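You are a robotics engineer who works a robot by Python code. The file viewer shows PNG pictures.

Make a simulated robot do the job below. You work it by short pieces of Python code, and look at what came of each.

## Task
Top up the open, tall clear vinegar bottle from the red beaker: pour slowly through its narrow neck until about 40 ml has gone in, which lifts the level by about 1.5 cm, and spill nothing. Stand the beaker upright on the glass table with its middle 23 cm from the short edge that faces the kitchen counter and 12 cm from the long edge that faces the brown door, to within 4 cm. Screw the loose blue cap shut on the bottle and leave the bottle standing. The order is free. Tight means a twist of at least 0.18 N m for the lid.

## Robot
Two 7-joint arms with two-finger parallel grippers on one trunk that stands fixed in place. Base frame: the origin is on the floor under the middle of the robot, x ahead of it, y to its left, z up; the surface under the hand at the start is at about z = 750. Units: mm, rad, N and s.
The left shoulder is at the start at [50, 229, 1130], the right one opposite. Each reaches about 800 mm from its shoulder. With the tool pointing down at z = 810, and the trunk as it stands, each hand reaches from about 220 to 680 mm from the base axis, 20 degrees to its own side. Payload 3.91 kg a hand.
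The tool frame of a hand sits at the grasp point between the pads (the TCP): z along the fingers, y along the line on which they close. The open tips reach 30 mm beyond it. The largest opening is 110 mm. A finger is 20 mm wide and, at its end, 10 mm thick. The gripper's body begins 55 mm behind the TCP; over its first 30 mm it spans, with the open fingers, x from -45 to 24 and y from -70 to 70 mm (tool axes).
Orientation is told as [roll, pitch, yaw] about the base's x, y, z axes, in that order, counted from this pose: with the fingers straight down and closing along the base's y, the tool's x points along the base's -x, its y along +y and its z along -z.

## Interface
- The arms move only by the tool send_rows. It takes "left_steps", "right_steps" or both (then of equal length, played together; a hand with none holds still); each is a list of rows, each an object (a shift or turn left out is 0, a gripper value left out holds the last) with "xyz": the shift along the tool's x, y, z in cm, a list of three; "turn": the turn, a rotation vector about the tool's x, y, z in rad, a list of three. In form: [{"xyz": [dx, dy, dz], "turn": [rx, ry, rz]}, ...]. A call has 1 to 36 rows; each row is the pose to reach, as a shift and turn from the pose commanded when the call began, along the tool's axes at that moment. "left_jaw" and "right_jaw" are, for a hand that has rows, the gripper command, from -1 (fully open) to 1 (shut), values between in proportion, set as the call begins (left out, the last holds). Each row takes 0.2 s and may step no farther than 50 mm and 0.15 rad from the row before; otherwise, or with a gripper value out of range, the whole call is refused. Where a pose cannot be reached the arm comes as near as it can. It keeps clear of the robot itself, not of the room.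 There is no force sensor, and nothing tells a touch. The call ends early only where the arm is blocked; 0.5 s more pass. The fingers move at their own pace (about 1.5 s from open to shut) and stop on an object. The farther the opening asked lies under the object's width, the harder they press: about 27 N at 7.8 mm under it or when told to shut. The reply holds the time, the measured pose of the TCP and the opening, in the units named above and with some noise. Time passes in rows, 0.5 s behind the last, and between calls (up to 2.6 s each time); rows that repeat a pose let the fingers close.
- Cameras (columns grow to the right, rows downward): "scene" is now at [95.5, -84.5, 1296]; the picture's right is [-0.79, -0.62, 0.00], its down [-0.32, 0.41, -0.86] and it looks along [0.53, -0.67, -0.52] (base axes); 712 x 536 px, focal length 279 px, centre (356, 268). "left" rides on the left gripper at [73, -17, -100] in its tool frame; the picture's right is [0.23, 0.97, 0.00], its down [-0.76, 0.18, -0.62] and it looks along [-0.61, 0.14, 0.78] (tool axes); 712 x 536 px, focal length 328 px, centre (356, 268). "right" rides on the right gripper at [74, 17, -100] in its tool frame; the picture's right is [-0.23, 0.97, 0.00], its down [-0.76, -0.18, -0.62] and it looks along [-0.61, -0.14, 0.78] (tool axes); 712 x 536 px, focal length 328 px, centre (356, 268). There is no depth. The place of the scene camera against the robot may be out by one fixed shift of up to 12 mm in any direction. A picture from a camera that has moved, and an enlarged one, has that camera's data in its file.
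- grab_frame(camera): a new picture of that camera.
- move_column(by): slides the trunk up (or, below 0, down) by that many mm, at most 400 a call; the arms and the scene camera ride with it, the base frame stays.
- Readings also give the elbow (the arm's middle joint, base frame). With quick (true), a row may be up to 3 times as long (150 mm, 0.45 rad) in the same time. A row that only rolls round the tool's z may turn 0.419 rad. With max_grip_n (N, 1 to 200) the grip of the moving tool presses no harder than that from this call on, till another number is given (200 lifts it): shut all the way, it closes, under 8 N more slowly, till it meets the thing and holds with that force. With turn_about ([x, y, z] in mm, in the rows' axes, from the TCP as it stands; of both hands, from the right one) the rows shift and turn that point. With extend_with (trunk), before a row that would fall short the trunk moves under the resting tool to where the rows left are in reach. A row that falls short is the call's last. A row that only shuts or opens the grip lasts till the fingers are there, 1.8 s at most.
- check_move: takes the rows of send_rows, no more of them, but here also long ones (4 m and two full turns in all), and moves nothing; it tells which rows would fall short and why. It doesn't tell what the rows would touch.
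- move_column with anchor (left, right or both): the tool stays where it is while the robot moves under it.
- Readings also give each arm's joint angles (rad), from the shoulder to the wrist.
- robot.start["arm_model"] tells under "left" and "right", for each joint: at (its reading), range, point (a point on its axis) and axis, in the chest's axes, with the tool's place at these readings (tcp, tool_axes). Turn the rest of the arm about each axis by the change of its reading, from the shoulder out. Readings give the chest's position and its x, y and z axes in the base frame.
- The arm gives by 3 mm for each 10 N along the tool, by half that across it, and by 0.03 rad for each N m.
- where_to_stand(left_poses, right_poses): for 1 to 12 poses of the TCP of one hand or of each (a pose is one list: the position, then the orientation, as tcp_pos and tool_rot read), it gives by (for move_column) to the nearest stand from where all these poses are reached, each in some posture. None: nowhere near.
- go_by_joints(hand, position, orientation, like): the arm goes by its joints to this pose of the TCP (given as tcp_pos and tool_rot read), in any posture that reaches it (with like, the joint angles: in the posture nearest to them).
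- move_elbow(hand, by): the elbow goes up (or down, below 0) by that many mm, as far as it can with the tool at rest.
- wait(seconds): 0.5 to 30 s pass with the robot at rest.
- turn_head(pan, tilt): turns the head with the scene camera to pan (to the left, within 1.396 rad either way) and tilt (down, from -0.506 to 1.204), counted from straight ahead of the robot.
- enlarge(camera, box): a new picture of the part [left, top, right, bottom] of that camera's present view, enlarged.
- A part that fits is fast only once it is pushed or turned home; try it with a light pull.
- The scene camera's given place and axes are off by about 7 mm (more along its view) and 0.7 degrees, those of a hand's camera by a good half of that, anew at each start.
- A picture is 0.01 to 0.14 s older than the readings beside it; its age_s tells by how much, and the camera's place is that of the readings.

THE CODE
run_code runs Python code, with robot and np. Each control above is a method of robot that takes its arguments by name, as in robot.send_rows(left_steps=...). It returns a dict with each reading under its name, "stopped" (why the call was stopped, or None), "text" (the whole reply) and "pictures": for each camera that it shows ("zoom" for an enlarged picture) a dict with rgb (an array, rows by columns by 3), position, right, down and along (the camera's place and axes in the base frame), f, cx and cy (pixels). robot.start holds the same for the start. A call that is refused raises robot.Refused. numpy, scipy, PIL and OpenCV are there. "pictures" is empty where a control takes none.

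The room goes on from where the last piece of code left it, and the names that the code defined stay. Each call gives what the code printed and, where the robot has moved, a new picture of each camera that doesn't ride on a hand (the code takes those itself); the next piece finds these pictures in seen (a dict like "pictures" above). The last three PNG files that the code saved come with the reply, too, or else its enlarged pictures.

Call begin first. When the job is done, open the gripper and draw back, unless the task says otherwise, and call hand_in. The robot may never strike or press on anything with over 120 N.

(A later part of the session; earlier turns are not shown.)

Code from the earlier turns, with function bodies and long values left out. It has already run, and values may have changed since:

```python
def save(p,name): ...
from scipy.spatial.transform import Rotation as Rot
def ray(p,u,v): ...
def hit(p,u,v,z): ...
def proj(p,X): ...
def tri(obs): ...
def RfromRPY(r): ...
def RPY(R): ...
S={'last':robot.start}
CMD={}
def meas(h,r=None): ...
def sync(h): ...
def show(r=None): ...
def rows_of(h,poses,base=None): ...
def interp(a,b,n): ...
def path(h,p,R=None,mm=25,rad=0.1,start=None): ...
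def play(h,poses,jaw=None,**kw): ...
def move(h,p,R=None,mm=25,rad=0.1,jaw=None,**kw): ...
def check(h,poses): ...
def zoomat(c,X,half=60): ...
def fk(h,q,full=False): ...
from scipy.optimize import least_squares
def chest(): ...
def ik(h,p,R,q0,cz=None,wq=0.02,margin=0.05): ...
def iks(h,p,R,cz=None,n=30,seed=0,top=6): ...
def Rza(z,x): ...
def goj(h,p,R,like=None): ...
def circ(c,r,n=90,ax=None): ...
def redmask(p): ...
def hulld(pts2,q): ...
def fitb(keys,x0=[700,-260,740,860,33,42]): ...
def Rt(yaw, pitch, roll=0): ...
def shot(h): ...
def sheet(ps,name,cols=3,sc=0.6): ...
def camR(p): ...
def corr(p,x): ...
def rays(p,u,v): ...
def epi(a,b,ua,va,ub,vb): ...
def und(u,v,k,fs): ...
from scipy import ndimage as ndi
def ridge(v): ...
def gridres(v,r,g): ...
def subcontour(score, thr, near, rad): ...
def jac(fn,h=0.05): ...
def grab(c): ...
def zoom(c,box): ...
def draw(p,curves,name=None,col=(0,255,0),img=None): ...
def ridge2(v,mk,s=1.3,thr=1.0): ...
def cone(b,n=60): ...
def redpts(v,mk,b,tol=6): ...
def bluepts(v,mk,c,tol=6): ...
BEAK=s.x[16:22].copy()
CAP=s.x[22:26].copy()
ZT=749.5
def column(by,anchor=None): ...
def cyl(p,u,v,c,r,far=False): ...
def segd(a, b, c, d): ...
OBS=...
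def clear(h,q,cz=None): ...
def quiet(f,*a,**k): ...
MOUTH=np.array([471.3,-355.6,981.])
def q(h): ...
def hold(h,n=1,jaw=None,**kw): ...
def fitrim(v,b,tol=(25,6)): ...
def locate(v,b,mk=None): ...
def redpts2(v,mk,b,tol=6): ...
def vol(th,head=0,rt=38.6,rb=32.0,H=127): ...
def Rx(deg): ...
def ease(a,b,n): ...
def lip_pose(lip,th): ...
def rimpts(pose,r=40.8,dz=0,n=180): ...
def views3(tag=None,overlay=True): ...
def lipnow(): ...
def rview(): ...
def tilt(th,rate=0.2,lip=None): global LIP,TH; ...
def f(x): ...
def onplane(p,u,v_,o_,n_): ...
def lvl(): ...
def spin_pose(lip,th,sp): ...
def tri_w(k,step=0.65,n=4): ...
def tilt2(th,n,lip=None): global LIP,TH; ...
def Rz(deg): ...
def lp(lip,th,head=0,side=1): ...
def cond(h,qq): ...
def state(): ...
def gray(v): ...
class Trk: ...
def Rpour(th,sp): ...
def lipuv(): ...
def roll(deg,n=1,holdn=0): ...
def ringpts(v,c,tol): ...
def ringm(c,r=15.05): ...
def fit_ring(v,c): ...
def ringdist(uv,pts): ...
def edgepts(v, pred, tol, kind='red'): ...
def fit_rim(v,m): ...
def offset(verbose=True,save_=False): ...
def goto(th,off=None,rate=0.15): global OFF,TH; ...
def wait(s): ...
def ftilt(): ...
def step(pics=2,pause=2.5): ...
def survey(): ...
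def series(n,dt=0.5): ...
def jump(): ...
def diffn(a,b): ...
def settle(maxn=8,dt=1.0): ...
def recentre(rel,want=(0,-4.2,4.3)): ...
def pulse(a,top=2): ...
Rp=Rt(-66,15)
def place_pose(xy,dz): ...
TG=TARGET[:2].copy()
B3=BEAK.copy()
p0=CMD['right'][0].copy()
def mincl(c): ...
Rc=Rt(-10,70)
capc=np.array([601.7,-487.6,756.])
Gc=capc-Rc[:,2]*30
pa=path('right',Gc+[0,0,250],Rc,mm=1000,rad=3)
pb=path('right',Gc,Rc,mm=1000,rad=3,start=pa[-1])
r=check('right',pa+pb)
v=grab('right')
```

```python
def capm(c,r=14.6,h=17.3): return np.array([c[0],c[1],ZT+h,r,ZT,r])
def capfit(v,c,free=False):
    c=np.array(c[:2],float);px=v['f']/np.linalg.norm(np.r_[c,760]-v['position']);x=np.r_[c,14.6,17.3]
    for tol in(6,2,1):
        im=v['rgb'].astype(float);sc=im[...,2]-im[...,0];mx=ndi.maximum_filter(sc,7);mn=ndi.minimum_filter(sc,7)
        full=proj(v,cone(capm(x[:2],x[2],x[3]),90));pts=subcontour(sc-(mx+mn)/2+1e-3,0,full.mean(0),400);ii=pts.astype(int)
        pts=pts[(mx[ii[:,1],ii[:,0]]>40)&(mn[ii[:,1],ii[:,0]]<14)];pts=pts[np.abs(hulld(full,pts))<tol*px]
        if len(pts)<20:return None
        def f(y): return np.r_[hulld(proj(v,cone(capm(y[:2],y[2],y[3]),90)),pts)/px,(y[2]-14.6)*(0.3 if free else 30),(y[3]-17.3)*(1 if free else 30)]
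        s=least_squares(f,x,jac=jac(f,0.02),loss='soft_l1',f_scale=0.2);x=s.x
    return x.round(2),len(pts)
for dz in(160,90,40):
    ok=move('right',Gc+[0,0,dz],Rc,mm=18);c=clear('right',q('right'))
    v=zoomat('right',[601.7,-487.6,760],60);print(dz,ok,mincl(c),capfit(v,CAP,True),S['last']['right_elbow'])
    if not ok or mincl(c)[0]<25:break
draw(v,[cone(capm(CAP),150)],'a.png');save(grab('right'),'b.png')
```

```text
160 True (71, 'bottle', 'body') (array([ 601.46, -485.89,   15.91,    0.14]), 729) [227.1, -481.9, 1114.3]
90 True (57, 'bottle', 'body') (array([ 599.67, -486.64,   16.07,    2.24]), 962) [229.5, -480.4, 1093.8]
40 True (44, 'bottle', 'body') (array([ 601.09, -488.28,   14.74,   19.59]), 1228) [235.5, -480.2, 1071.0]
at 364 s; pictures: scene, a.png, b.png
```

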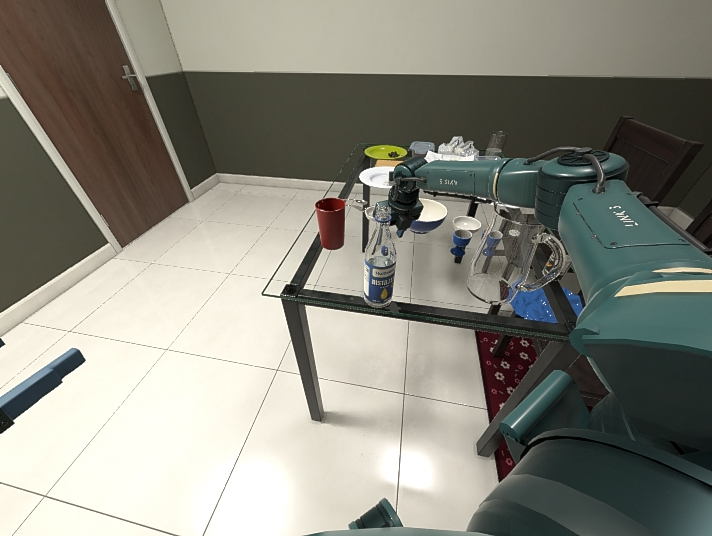

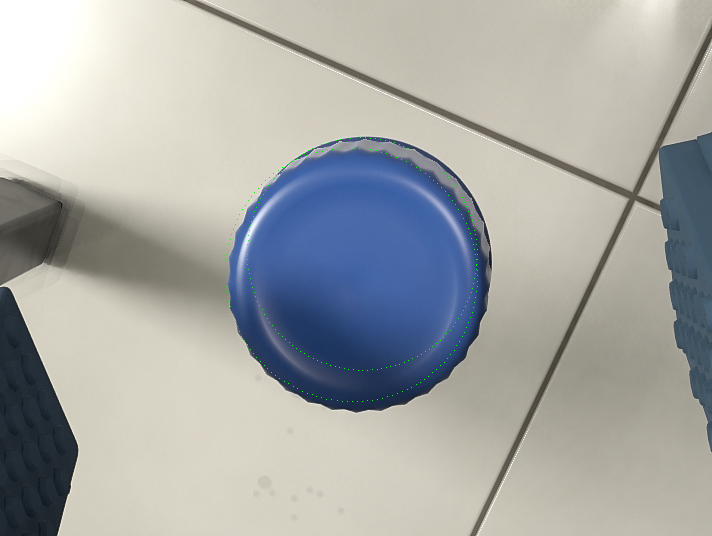

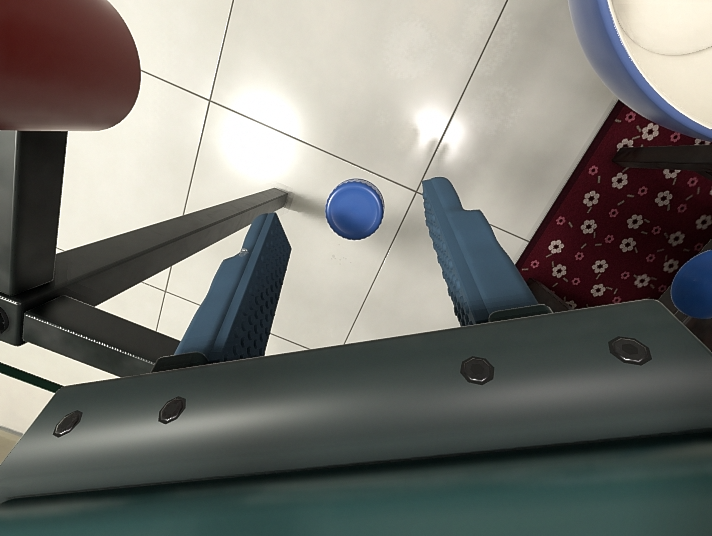

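```python
capc=np.array([601.2+2.0,-488.0-0.35,756.]);Gc=capc-Rc[:,2]*30
ok=move('right',Gc+[0,0,12],Rc,mm=10,jaw=1-2*48/110) and move('right',Gc,Rc,mm=4)
v=grab('right');print(ok,mincl(clear('right',q('right'))),capfit(zoomat('right',[601,-488,760],70),[601,-488],True),meas('right')[0]-Gc)
if ok:
    hold('right',5,jaw=1,max_grip_n=15);print(S['last']['right_opening']);GC=meas('right')
    v2=grab('right')
    move('right',Gc+[0,0,25],Rc,mm=6);print(S['last']['right_opening'])
    sheet([v,v2,grab('right')],'a.png',3,0.8)
```

```text
True (46, 'bottle', 'body') (array([ 600.4 , -487.55,   14.77,   18.89]), 1118) [ 1.00472267 -3.33173524  0.80922138]
30.9
30.9
at 370 s; pictures: scene, a.png
```

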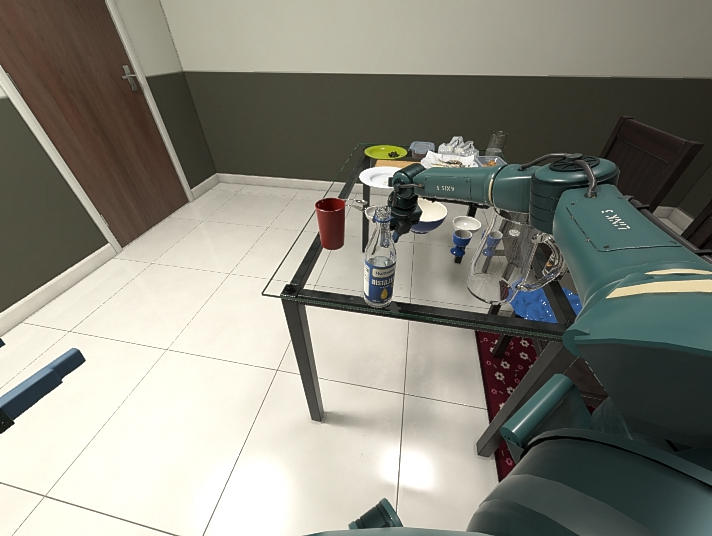

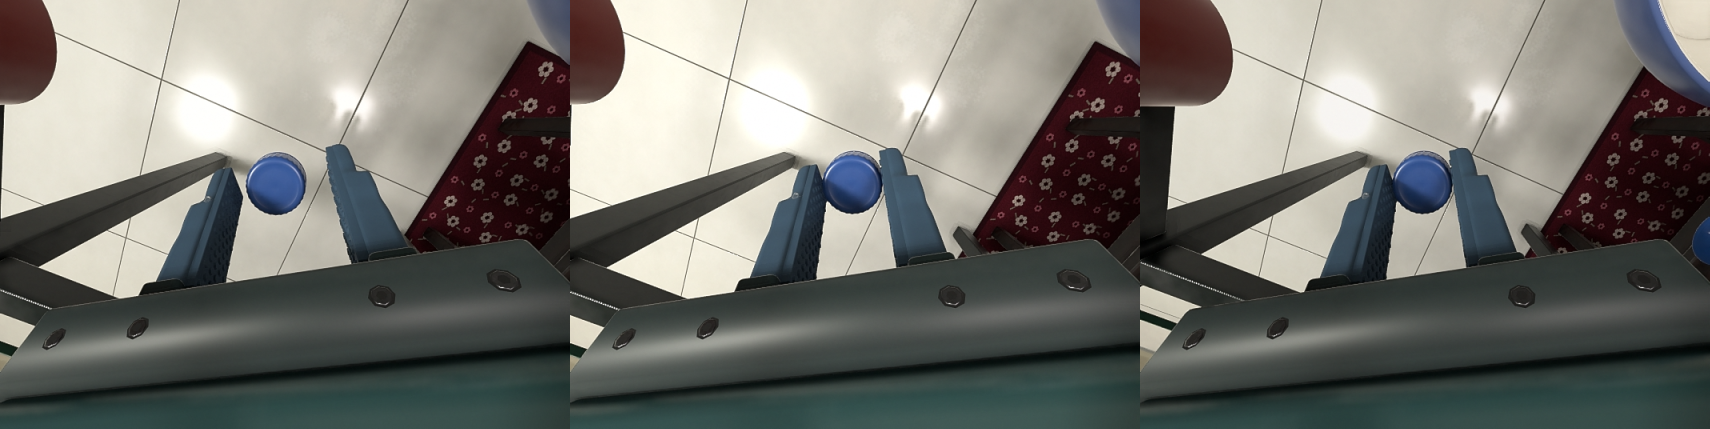

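```python
for xy in((565,-488),(550,-490),(545,-500),(555,-505),(530,-495)):
    out=[]
    for R_,zz in((Rc,756),(Rt(-10,90),754),(Rt(-40,90),754)):
        p_=np.array([xy[0],xy[1],zz])-R_[:,2]*30
        qq,e,el,wr=ik('right',p_,R_,q('right'));out.append((round(e),mincl(clear('right',qq)),round(qq[3],2)))
    print(xy,out)
```

```text
(565, -488) [(0, (17, 'bottle', 'body'), np.float64(1.25)), (0, (47, 'bottle', 'body'), np.float64(0.71)), (0, (45, 'bowl', 'cam'), np.float64(0.71))]
(550, -490) [(0, (11, 'bottle', 'body'), np.float64(1.32)), (0, (38, 'bottle', 'body'), np.float64(0.84)), (0, (45, 'bowl', 'cam'), np.float64(0.84))]
(545, -500) [(0, (18, 'bottle', 'body'), np.float64(1.32)), (0, (43, 'bottle', 'body'), np.float64(0.83)), (0, (39, 'bowl', 'cam'), np.float64(0.84))]
(555, -505) [(0, (27, 'bottle', 'body'), np.float64(1.25)), (0, (44, 'bowl', 'body'), np.float64(0.72)), (0, (34, 'bowl', 'cam'), np.float64(0.72))]
(530, -495) [(0, (9, 'bottle', 'body'), np.float64(1.4)), (0, (30, 'bottle', 'body'), np.float64(0.97)), (0, (46, 'bowl', 'cam'), np.float64(0.97))]
at 370 s; pictures: none, as the robot has not moved
```

```python
Rc2=Rt(0,70);sp=np.array([566+2.0,-497,756.]);Gs=sp-Rc2[:,2]*30
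qq,e,el,wr=ik('right',Gs,Rc2,q('right'));print(e,clear('right',qq))
if mincl(clear('right',qq))[0]>20:
    move('right',Gs+[0,0,25],Rc2,mm=8,rad=0.04);move('right',Gs+[0,0,5],Rc2,mm=5);move('right',Gs+[0,0,0.0],Rc2,mm=1.5)
    print(meas('right')[0]-Gs,meas('right')[0][2]-GC[0][2],mincl(clear('right',q('right'))))
    hold('right',3,jaw=1-2*50/110)
    move('right',Gs+[0,0,45],Rc2,mm=10)
    v=zoomat('right',[566,-497,760],60);cf=capfit(v,[566,-497],True);print(cf);save(v,'a.png')
show()
```

```text
0.001638076029832522 {'bottle': (28, 'body'), 'pitcher': (28, 'fore'), 'bowl': (53, 'body'), 'beaker': (101, 'cam'), 'eggcup': (67, 'body'), 'table': (66, 'body')}
[ 2.5606043  -3.6         0.20922138] -0.6000000000000227 (29, 'pitcher', 'fore')
(array([ 564.84, -499.43,   14.82,   18.97]), 968)
t 375.6 stopped None chest [-0.2, 0.3, 1082.3]
  left [468.9, 169.0, 950.8] [0.026, 1.395, 2.38] open 109.9 q [1.292, 1.306, -1.63, 2.203, -0.538, -0.147, -1.258] elb [146.1, 522.0, 1053.4]
  right [559.7, -501.0, 829.9] [0.006, 0.347, -3.142] open 49.8 q [1.557, 1.126, -1.805, 1.208, -1.525, 0.993, 0.089] elb [201.4, -500.0, 1077.2]
at 376 s; pictures: scene, a.png
```

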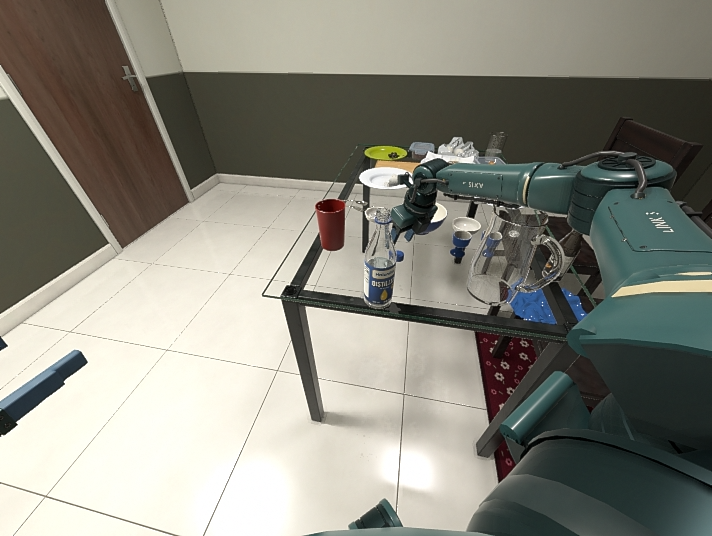

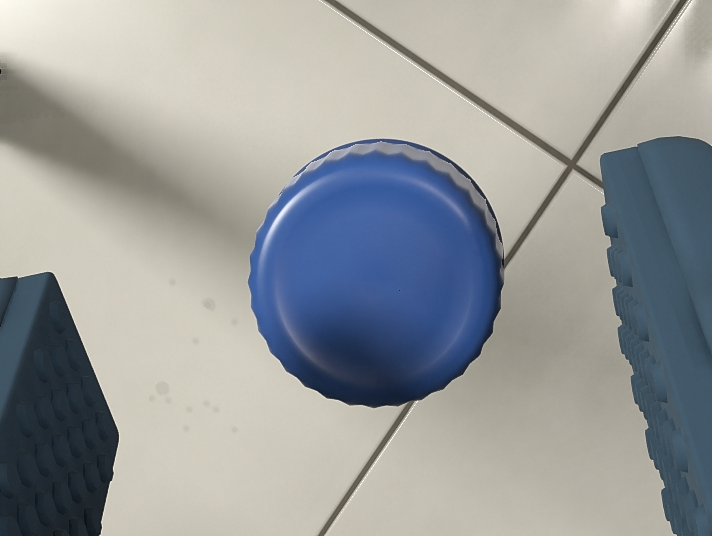

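```python
Rv=Rt(-10,90);cxy=np.array([564.8,-499.4])
pa=path('right',[cxy[0],cxy[1],830],Rv,mm=1000,rad=3);pb=path('right',[cxy[0],cxy[1],784],Rv,mm=1000,start=pa[-1]);r=check('right',pa+pb)
if 'every row' in r['text']:
    move('right',[cxy[0],cxy[1],830],Rv,mm=8,rad=0.06);print(mincl(clear('right',q('right'))))
    for z in(810,795,784):
        v=zoomat('right',np.r_[cxy,760],70);cf=capfit(v,cxy,True);m=meas('right')
        err=cf[0][:2]-m[0][:2];print(z,cf,(m[0]-CMD['right'][0]).round(1),'err',err.round(1),np.degrees(Rot.from_matrix(m[1]@Rv.T).as_rotvec()).round(2),mincl(clear('right',q('right'))))
        move('right',np.r_[CMD['right'][0][:2]+err*0.8,z],Rv,mm=5)
    v=zoomat('right',np.r_[cxy,760],70);cf=capfit(v,cxy,True);m=meas('right');print(cf,m[0],cf[0][:2]-m[0][:2]);save(v,'a.png');show()
```

```text
every row is in reach
(60, 'bottle', 'body')
810 (array([ 563.12, -498.86,   15.35,   16.74]), 651) [ 1.1 -4.   1.4] err [-2.8  4.5] [-0.32  0.17 -0.  ] (60, 'bottle', 'body')
795 (array([ 564.45, -500.32,   15.46,   15.31]), 603) [-0.8 -2.3  0. ] err [ 2.7 -2.2] [-0.34  0.06  0.05] (53, 'bottle', 'body')
784 (array([ 563.61, -498.49,   15.8 ,    9.  ]), 392) [ 1.3 -3.9  0.6] err [-2.4  2.9] [-0.34  0.06  0.05] (48, 'bowl', 'body')
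(array([ 563.67, -499.3 ,   15.9 ,   13.02]), 450) [ 563.5 -498.6  784.6] [ 0.17 -0.7 ]
t 381.1 stopped None chest [-0.2, 0.3, 1082.4]
  left [468.9, 169.0, 950.8] [0.026, 1.395, 2.382] open 109.9 q [1.292, 1.306, -1.63, 2.203, -0.538, -0.147, -1.258] elb [146.1, 522.0, 1053.4]
  right [563.5, -498.6, 784.6] [0.006, 0.0, 2.967] open 49.8 q [1.445, 0.792, -1.801, 0.66, -1.375, 1.307, 0.026] elb [276.3, -433.7, 1049.3]
at 381 s; pictures: scene, a.png
```

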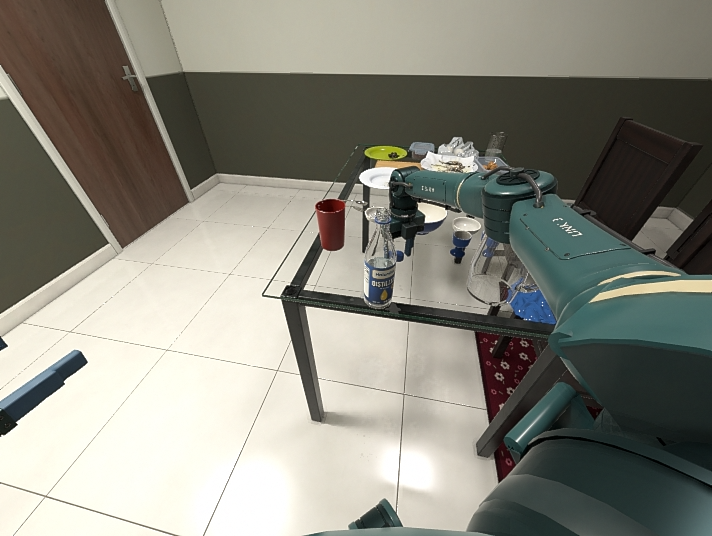

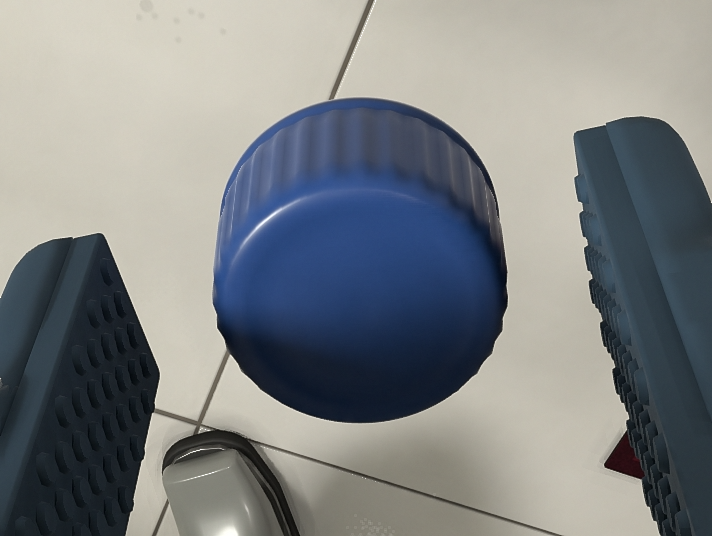

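```python
hold('right',5,jaw=1,max_grip_n=20);print(S['last']['right_opening']);GC=meas('right');print(GC[0])
vA=zoom('right',[260,130,460,280])
p0=CMD['right'][0].copy()
move('right',p0+[0,0,25],Rv,mm=6);move('right',p0+[0,0,290],Rv,mm=25);print(mincl(clear('right',q('right'))))
vB=zoom('right',[260,130,460,280]);sheet([vA,vB],'a.png',2,1.0);show()
for cz in(950,985):
    print(cz);o=iks('right',[471,-356,1000],Rt(0,90),cz=cz,n=20,top=4)
```

```text
30.8
[ 563.4 -498.7  784.6]
(170, 'bottle', 'body')
t 387.2 stopped None chest [-0.5, -1.5, 1082.5]
  left [468.8, 168.8, 950.9] [0.024, 1.395, 2.38] open 109.9 q [1.285, 1.306, -1.625, 2.201, -0.543, -0.147, -1.255] elb [146.1, 522.0, 1053.4]
  right [563.7, -497.8, 1074.8] [0.006, 0.0, 2.968] open 30.8 q [1.96, 0.634, -1.815, 0.374, -1.454, 1.855, -0.112] elb [293.9, -396.9, 1176.2]
950
0.21 [-0.58, 2.36, 0.78, 1.35, -0.95, 1.72, 0.34] elbow [ 188. -439. 1134.] wrist [ 471. -356. 1190.]
0.11 [-0.48, 2.45, 0.56, 1.35, 2.33, -1.63, -2.88] elbow [ 179. -420. 1160.] wrist [ 471. -356. 1190.]
0.07 [2.25, 0.9, -1.82, 1.35, 1.92, -1.94, -2.68] elbow [ 214. -462. 1076.] wrist [ 471. -356. 1190.]
0.07 [-0.45, 2.5, 0.46, 1.35, -0.74, 1.59, 0.22] elbow [ 176. -409. 1171.] wrist [ 471. -356. 1190.]
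985
0.29 [-0.66, 2.28, 0.86, 1.44, -1.04, 1.69, 0.4] elbow [ 191. -456. 1145.] wrist [ 471. -356. 1190.]
0.16 [-0.51, 2.4, 0.55, 1.44, 2.28, -1.55, -2.84] elbow [ 180. -431. 1183.] wrist [ 471. -356. 1190.]
0.12 [2.57, 0.8, -2.45, 1.44, -0.95, 1.61, 0.35] elbow [ 185. -444. 1165.] wrist [ 471. -356. 1190.]
0.1 [-0.47, 2.46, 0.45, 1.44, -0.78, 1.5, 0.26] elbow [ 177. -418. 1197.] wrist [ 471. -356. 1190.]
at 387 s; pictures: scene, a.png
```

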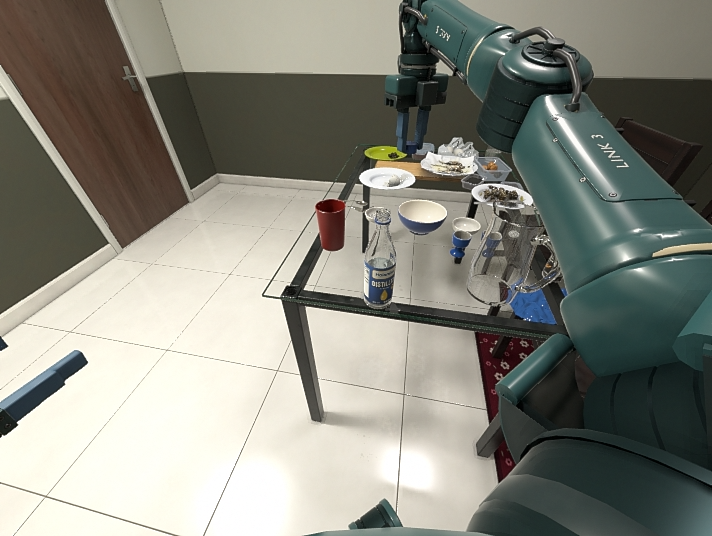

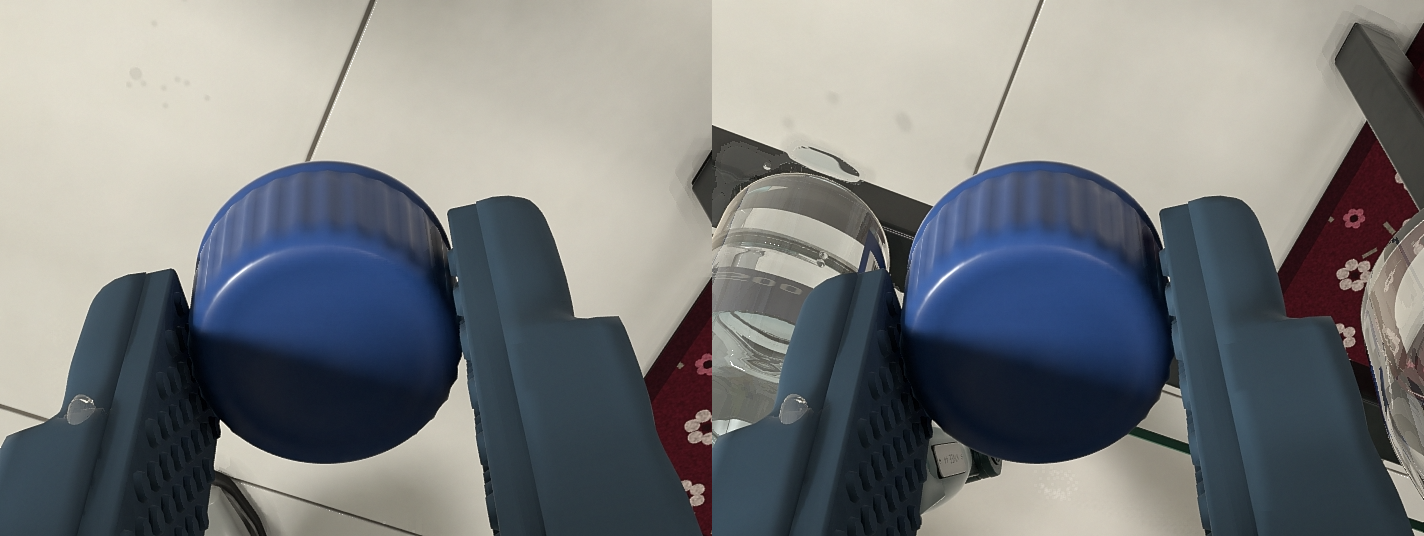

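```python
Rv=Rt(-10,90)
move('right',[471,-356,1060],Rv,mm=20)
column(-97,'both');show()
Rh=Rt(-77,5);hl=np.array([np.cos(np.radians(-77)),np.sin(np.radians(-77)),0])
BOT=np.array([470.5,-355.3,858.]);GH=BOT-8*hl;preh=GH-Rh[:,2]*90
pa=path('left',[450,-80,900],Rh,mm=1000,rad=3);pb=path('left',preh,Rh,mm=1000,start=pa[-1]);pc=path('left',GH,Rh,mm=1000,start=pb[-1])
r=check('left',pa+pb+pc)
if 'every row' in r['text']:
    move('left',[450,-80,900],Rh);move('left',preh,Rh,mm=15);wait(0.5);show()
    v=grab('left');draw(v,[circ([*BOT[:2],z],32.3,200) for z in(752,815,873.5)],'a.png')
```

```text
left cmd-meas [ 1.2  1.  -1. ]
right cmd-meas [-0.9  1.5  0. ]
t 391.5 stopped None chest [-0.8, -0.0, 985.7]
  left [468.8, 169.0, 951.0] [0.027, 1.393, 2.385] open 109.9 q [2.199, 1.286, -2.278, 2.264, 0.056, -0.122, -1.532] elb [139.2, 519.9, 1034.6]
  right [471.9, -357.5, 1060.0] [0.005, 0.002, 2.97] open 30.8 q [2.244, 0.873, -1.761, 1.281, -1.248, 2.009, 0.609] elb [221.1, -453.3, 1117.0]
every row is in reach
t 397.6 stopped None chest [-0.8, -0.0, 985.7]
  left [446.8, -260.7, 865.7] [0.03, 1.484, 1.832] open 109.9 q [1.349, 0.026, -1.648, 1.466, -0.342, -0.12, -1.428] elb [350.1, 218.5, 915.1]
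  right [471.4, -358.0, 1058.9] [0.005, 0.0, 2.968] open 30.8 q [2.243, 0.874, -1.761, 1.283, -1.25, 2.007, 0.609] elb [221.1, -453.3, 1117.0]
at 398 s; pictures: scene, a.png
```

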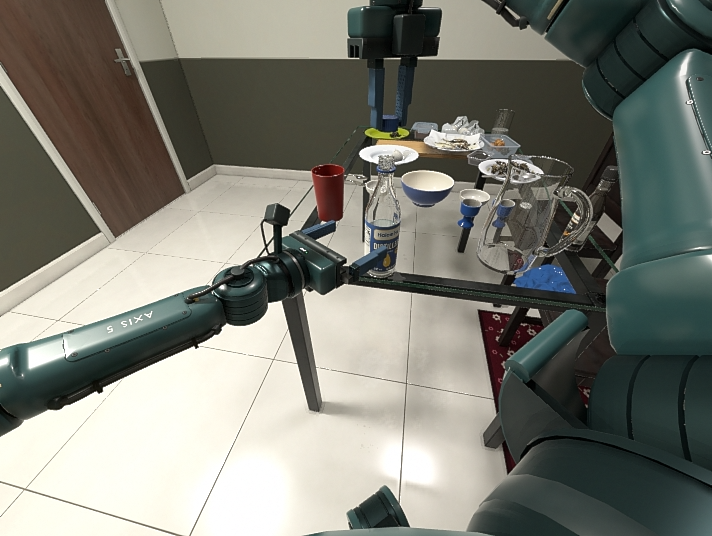

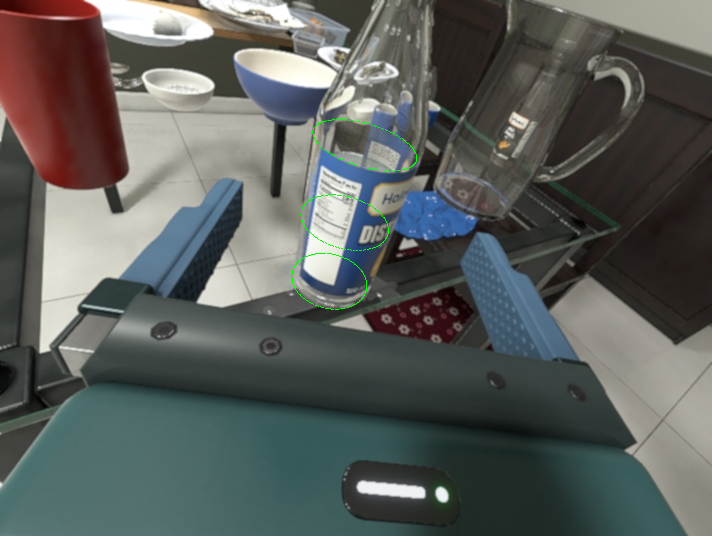

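```python
r=robot.move_elbow(hand='right',by=60);S['last']=r;print(r['stopped']);show()
ims=[]
for back in(55,25,0):
    ok=move('left',GH-Rh[:,2]*back,Rh,mm=8);v=grab('left')
    ims.append({'rgb':draw(v,[circ([*BOT[:2],z],32.3,300) for z in(752,815,873.5)])})
    print(ok,(meas('left')[0]-CMD['left'][0]).round(1),q('left'))
    im=v['rgb'].astype(float);u,w=proj(v,np.r_[BOT[:2],868]-32*hl);px=im[int(w),int(u)];print(px)
    if not ok or px[2]<px[0]+25:break
sheet(ims,'a.png',2,1.0)
```

```text
None
t 398.9 stopped None chest [-0.1, -0.0, 983.9]
  left [446.8, -260.9, 865.7] [0.03, 1.484, 1.83] open 109.9 q [1.36, 0.026, -1.651, 1.47, -0.335, -0.122, -1.424] elb [353.8, 216.2, 919.9]
  right [471.5, -358.0, 1058.9] [0.005, 0.002, 2.968] open 30.8 q [2.571, 0.749, -2.353, 1.272, -0.941, 1.78, 0.48] elb [189.2, -430.9, 1174.0]
True [-0.8 -0.2  0. ] [ 1.342 -0.091 -1.635  1.314 -0.347 -0.08  -1.422]
[ 58.  88. 136.]
True [-0.7 -0.8 -0.3] [ 1.319 -0.199 -1.613  1.155 -0.367 -0.03  -1.428]
[ 52.  82. 130.]
True [-2.  -1.2 -0.1] [ 1.297 -0.293 -1.585  1.007 -0.386  0.028 -1.442]
[36. 54. 82.]
at 403 s; pictures: scene, a.png
```

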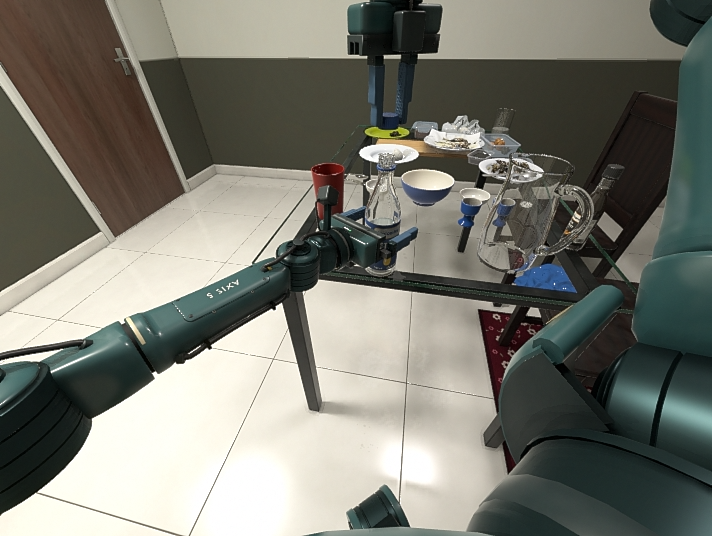

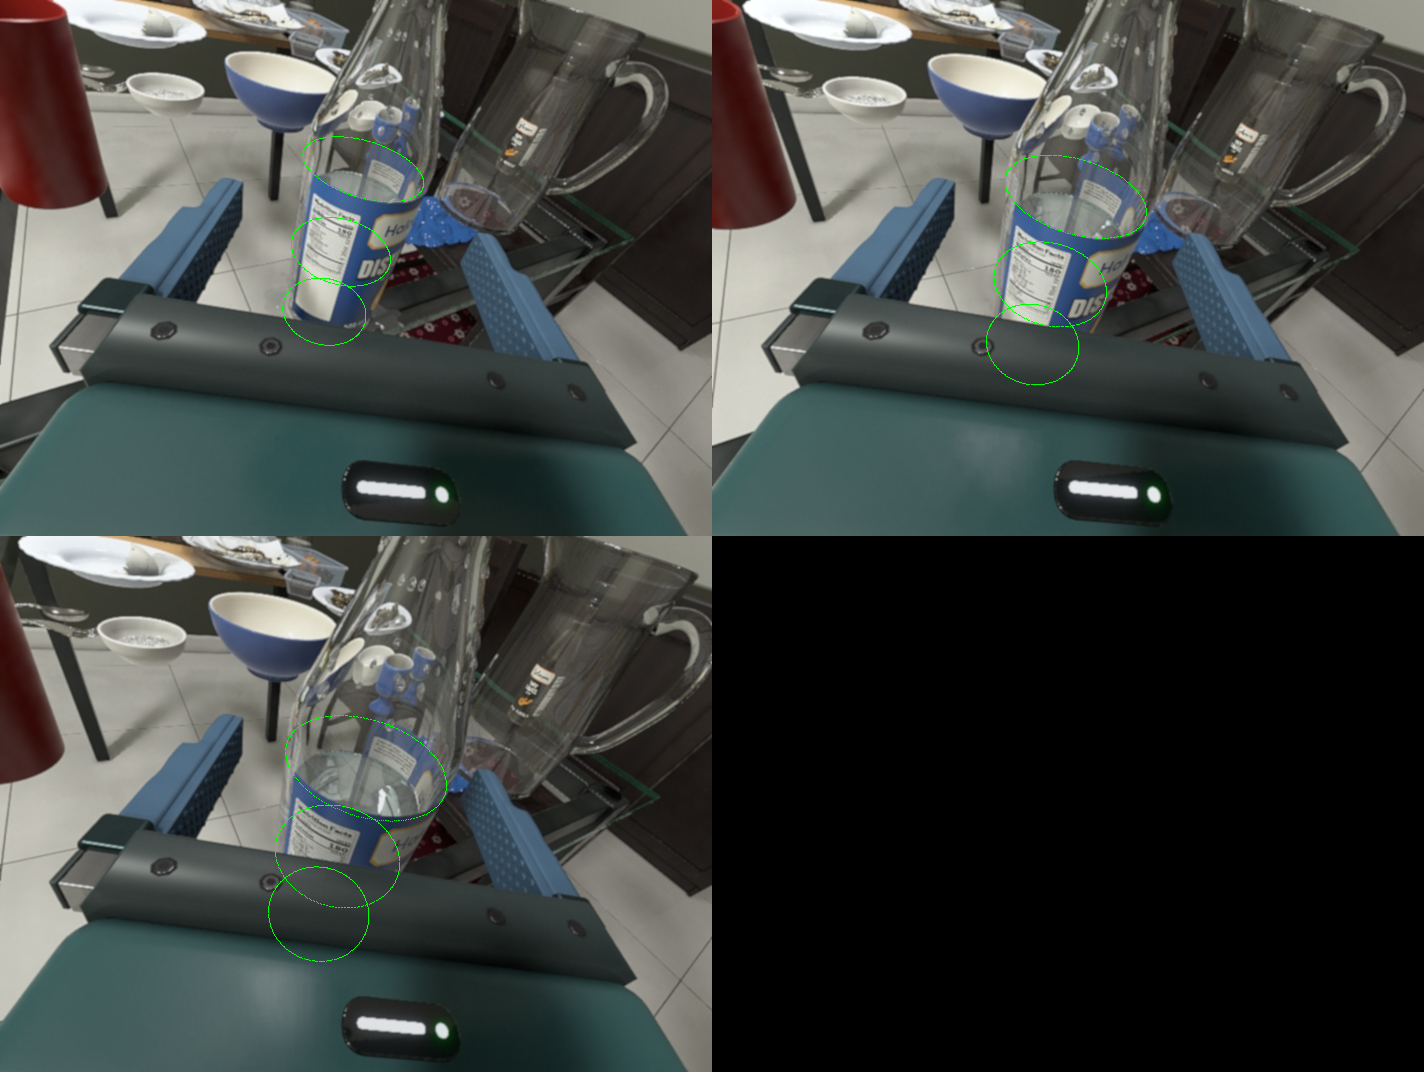

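```python
def ringS():
    v=zoomat('scene',MOUTH+[0,0,10],45);c,dr,e,n=fit_ring(v,MOUTH+[-4.5,-5.8,-0.5]);return v,c,e,n
move('left',GH+[1.8,0.4,0],Rh);print((meas('left')[0]-GH).round(1))
v0,c0,e,n=ringS();print(c0.round(1),e,n)
hold('left',2,jaw=1-2*74/110);print(S['last']['left_opening'])
hold('left',6,jaw=1,max_grip_n=6);print(S['last']['left_opening'])
hold('left',4,jaw=1,max_grip_n=200);print(S['last']['left_opening'],(meas('left')[0]-GH).round(1))
v1,c1,e,n=ringS();print(c1.round(1),e,n)
sheet([v0,v1],'a.png',2,1.0);save(grab('left'),'b.png')
```

```text
[ 0.3 -1.3 -1.3]
[ 466.9 -361.3  980.5] 0.037549449371144766 143
74.2
65.8
65.3 [1.6 0.1 0.3]
[ 467.9 -360.3  980.9] 0.0501271013486097 162
at 407 s; pictures: scene, a.png, b.png
```

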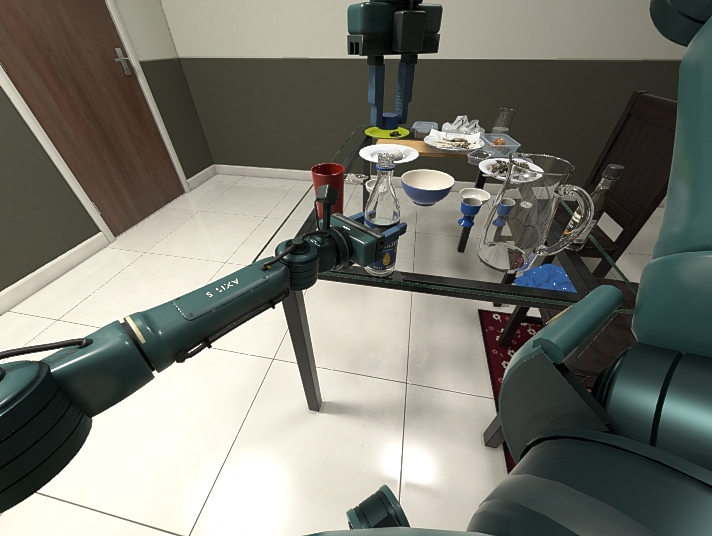

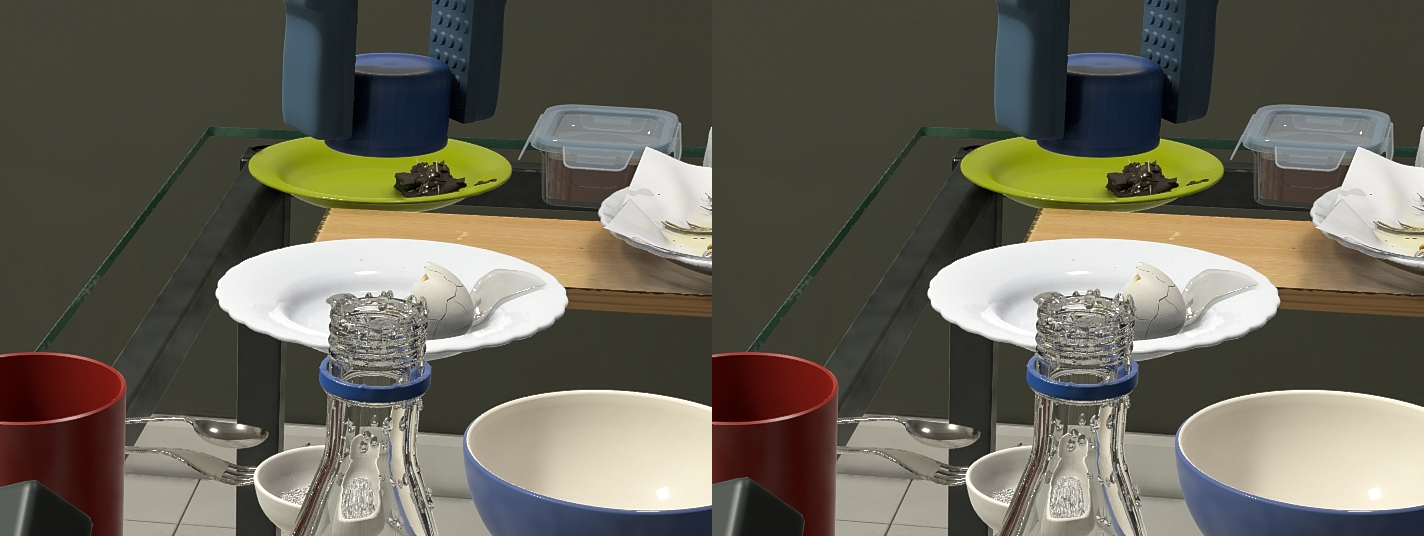

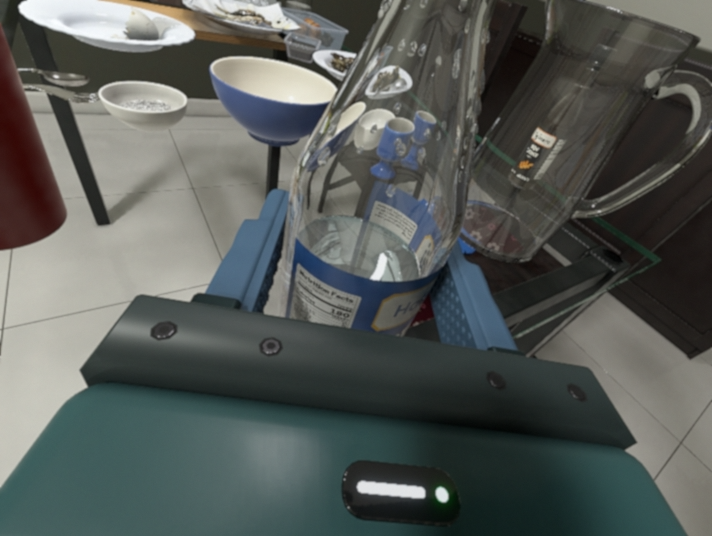

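```python
def Rs(deg): return Rv@Rot.from_rotvec([0,0,np.radians(deg)]).as_matrix()
PC=np.array([471.5,-355.0,1025.])
move('right',PC,Rv,mm=8)
D=[];ims=[];ims2=[]
for ang in(0,-45,-90,-135,-180):
    if ang: 
        ok=move('right',PC,Rs(ang),rad=0.14)
        if not ok:break
    wait(0.5);m=meas('right')
    v=zoom('right',[270,90,450,225]);c,dr,e,n=fit_ring(v,np.array([472,-355.5,982.8]))
    vs,cs,e2,n2=ringS()
    D.append((ang,m,v,c,vs,cs));print(ang,(m[0]-PC).round(1),'ring',c.round(1),round(dr,2),round(e,2),n,'scene',cs.round(1),q('right'))
    ims.append({'rgb':draw(v,[ringm(c)])});ims2.append({'rgb':vs['rgb'][130:430,220:540]})
sheet(ims,'a.png',3,0.7);sheet(ims2,'b.png',3,1.5)
```

```text
0 [ 0.5 -1.6 -0.3] ring [ 470.  -357.5  983.3] 0.34 0.14 102 scene [ 468.  -360.2  980.8] [ 2.492  0.831 -2.258  1.368 -1.03   1.751  0.548]
-45 [ 1.9 -0.4 -0.5] ring [ 471.6 -357.8  983.4] 0.37 0.03 485 scene [ 467.7 -360.5  980.9] [ 2.417  0.873 -2.124  1.375 -1.101  1.803 -0.204]
-90 [ 1.2 -1.6 -0.8] ring [ 472.8 -357.5  983.6] 0.4 0.03 512 scene [ 467.7 -360.5  980.9] [ 2.36   0.888 -2.03   1.37  -1.145  1.843 -0.97 ]
-135 [ 0.5 -1.4 -0.8] ring [ 471.6 -357.3  983.6] 0.18 0.05 521 scene [ 467.7 -360.5  980.9] [ 2.311  0.902 -1.946  1.372 -1.185  1.876 -1.742]
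-180 [ 0.5 -1.3 -1.3] ring [ 473.8 -354.9  983.5] -0.08 0.03 255 scene [ 467.7 -360.5  980.8] [ 2.281  0.909 -1.906  1.372 -1.203  1.892 -2.517]
at 417 s; pictures: scene, a.png, b.png
```

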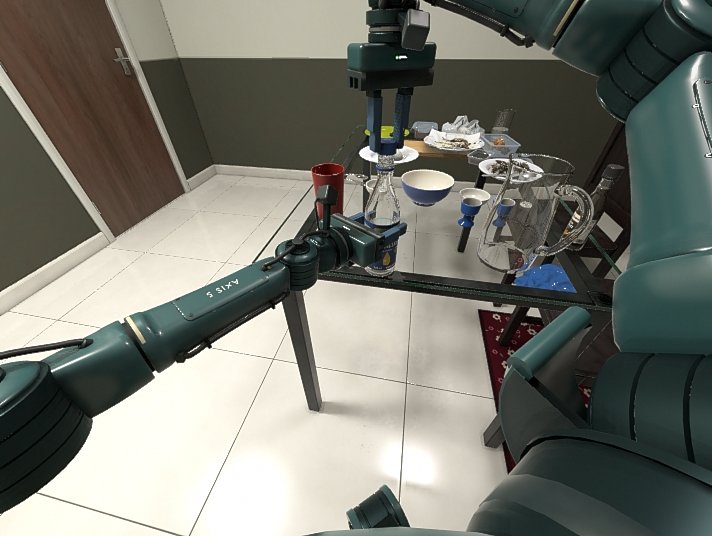

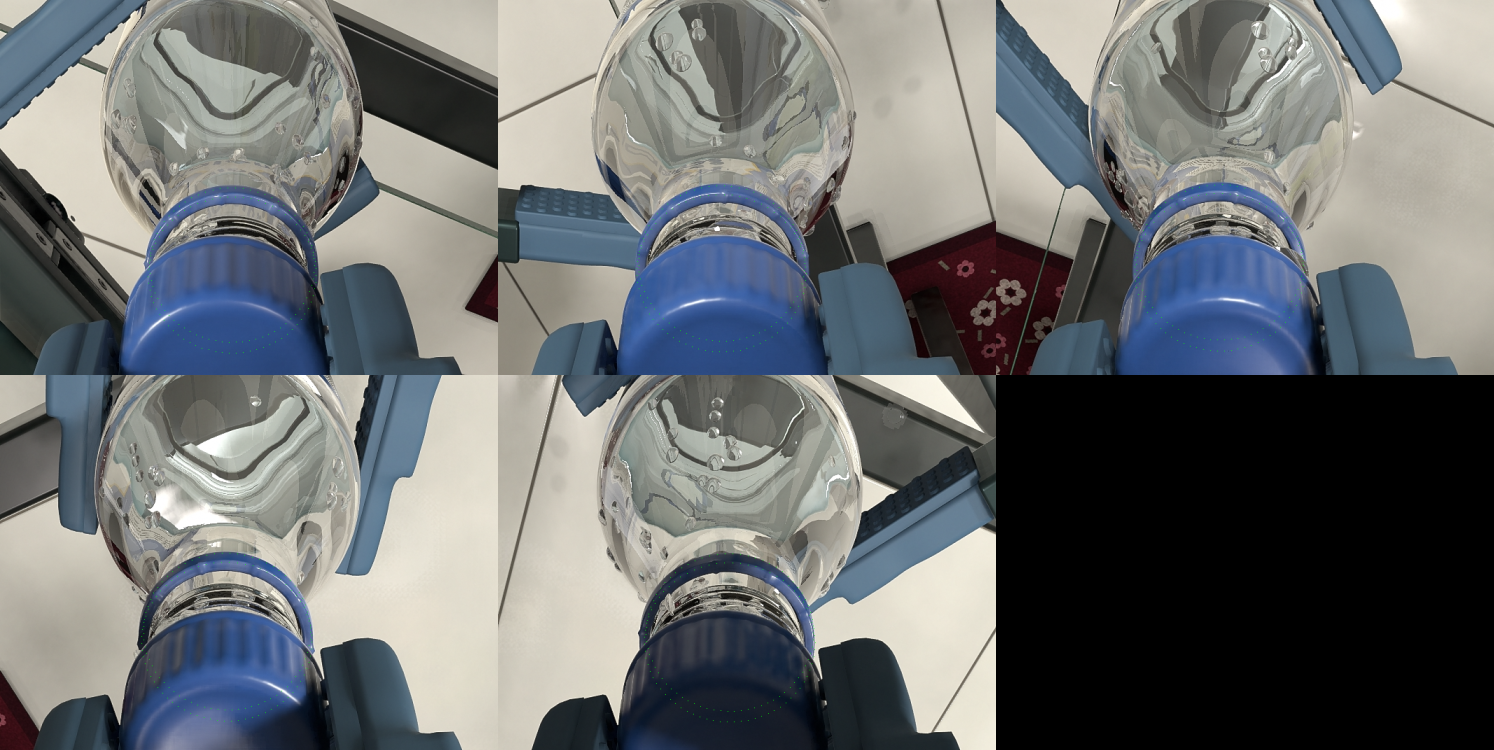

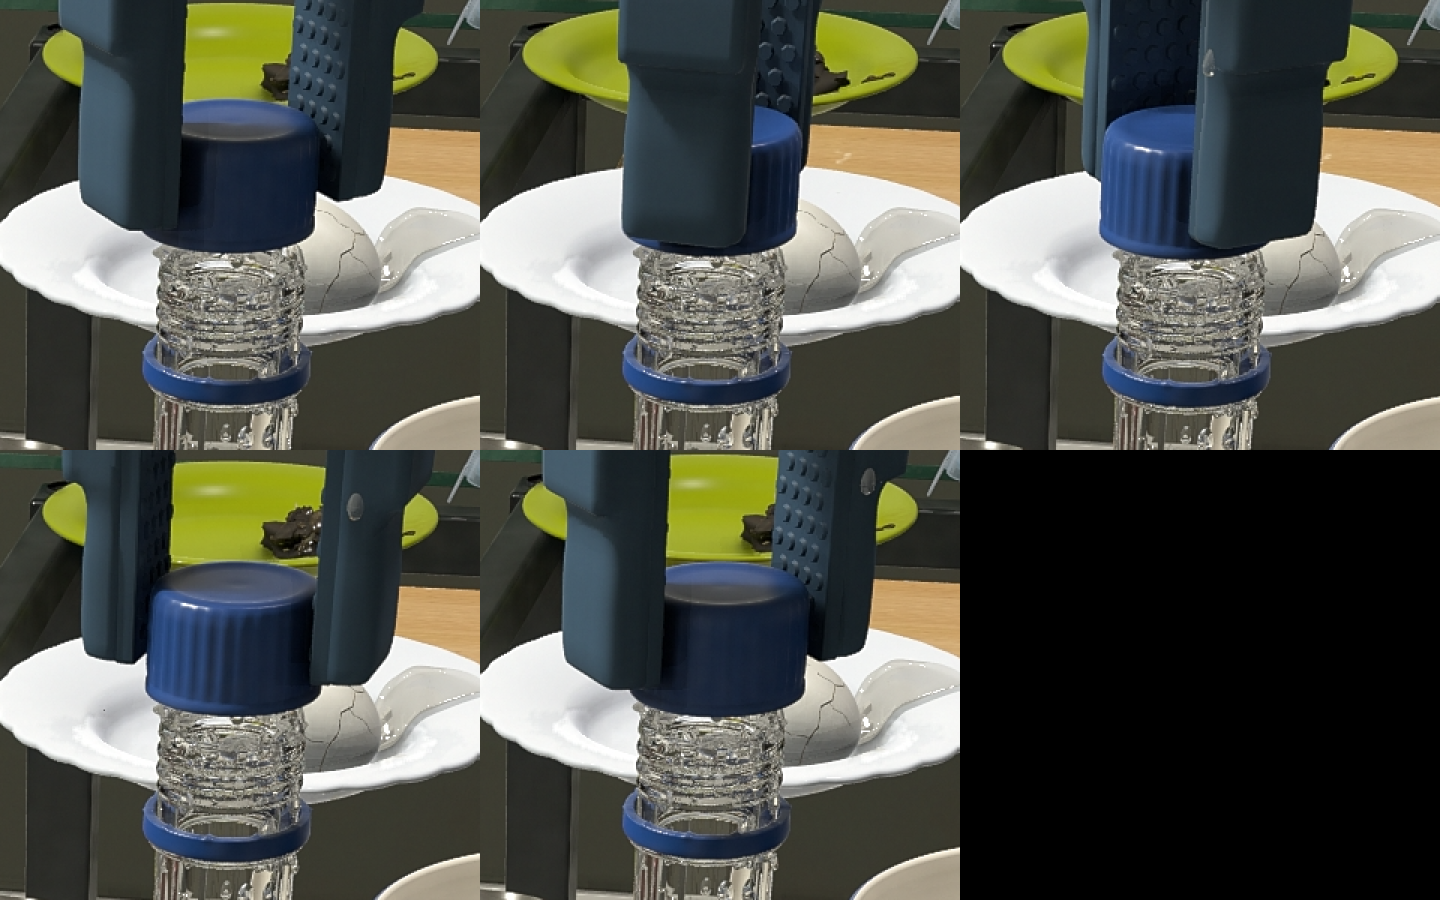

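```python
ANG=-190;PC=np.array([470.9,-355.0,1025.]);move('right',PC,Rs(ANG),rad=0.1)
def capS():
    v=zoomat('scene',MOUTH+[0,0,10],45);return v
def crop(v): return {'rgb':v['rgb'][170:430,270:490]}
ims=[];q0=q('right');z0=fk('right',q0)[0][2]
for z in(1021,1018,1015,1012,1010,1008):
    PC[2]=z;ok=move('right',PC,Rs(ANG),mm=1.5);m=meas('right')
    print(z,ok,(m[0]-PC).round(1),'fk',round(fk('right',q('right'))[0][2]-z0,1),S['last']['right_opening'],(meas('left')[0]-GH).round(1))
    ims.append(crop(capS()))
    if m[0][2]-z>2.0:break
sheet(ims,'a.png',3,2.0)
```

```text
1021 True [ 1.5 -0.9 -1.3] fk -4.6 30.8 [1.5 0.1 0.3]
1018 True [ 0.8 -1.8 -0.4] fk -6.3 30.8 [1.5 0.1 0.3]
1015 True [ 0.5 -1.6  2.4] fk -6.8 30.8 [1.4 0.2 0.3]
at 420 s; pictures: scene, a.png
```

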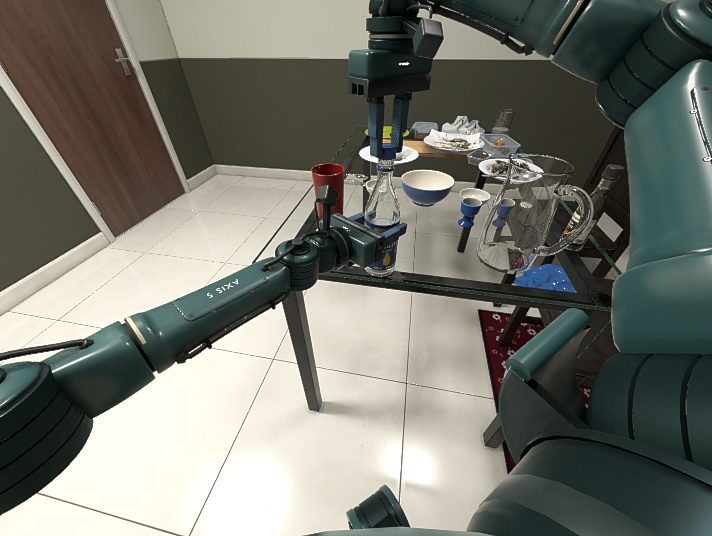

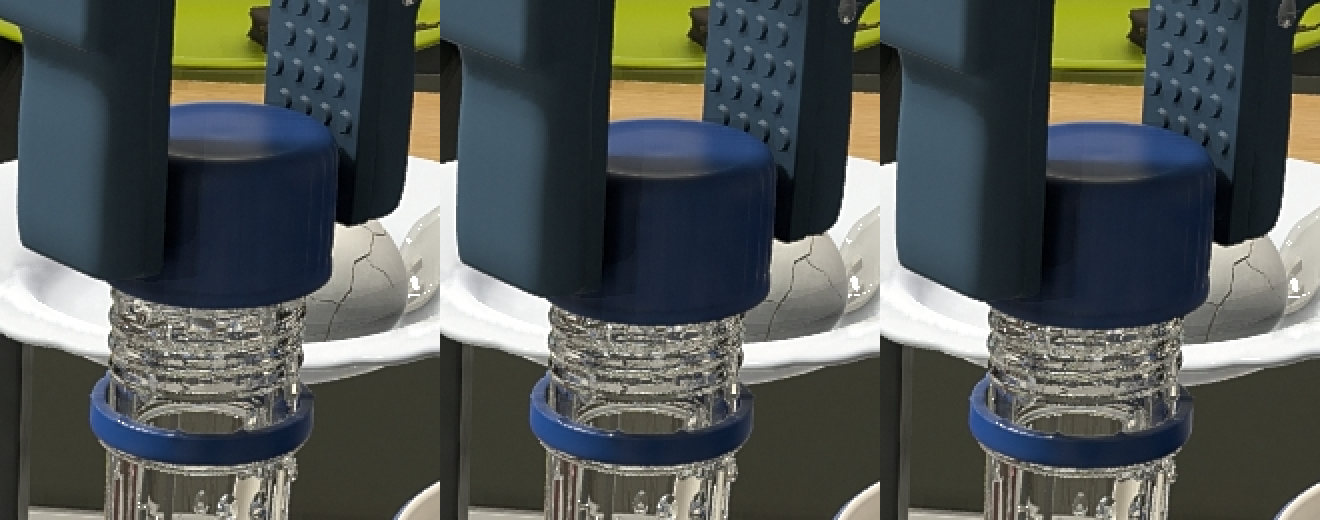

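```python
PC[2]=1021;move('right',PC,Rs(ANG),mm=3)
PC[:2]+=[1.6,1.1];move('right',PC,Rs(ANG));wait(0.5);print(meas('right')[0])
ims=[crop(capS())];z0=fk('right',q('right'))[0][2]
for z in(1018,1015,1012,1010,1008):
    PC[2]=z;ok=move('right',PC,Rs(ANG),mm=1.5);m=meas('right')
    print(z,ok,m[0],'fk',round(fk('right',q('right'))[0][2]-z0,1),S['last']['right_opening'],(meas('left')[0]-GH).round(1))
    ims.append(crop(capS()))
    if m[0][2]-z>1.5:break
sheet(ims,'a.png',3,2.0);save(zoom('right',[270,90,450,225]),'b.png')
```

```text
[ 474.6 -356.  1019.4]
1018 True [ 473.6 -355.7 1016.8] fk -2.4 30.8 [1.3 0.1 0.2]
1015 True [ 472.6 -355.6 1014.2] fk -5.4 30.8 [1.4 0.2 0.3]
1012 True [ 472.8 -356.4 1012.8] fk -8.3 30.8 [1.3 0.1 0.2]
1010 True [ 473.6 -356.  1008.8] fk -10.4 30.8 [1.3 0.1 0.2]
1008 True [ 473.1 -356.1 1006.6] fk -12.8 30.8 [1.6 0.2 0.3]
at 426 s; pictures: scene, a.png, b.png
```

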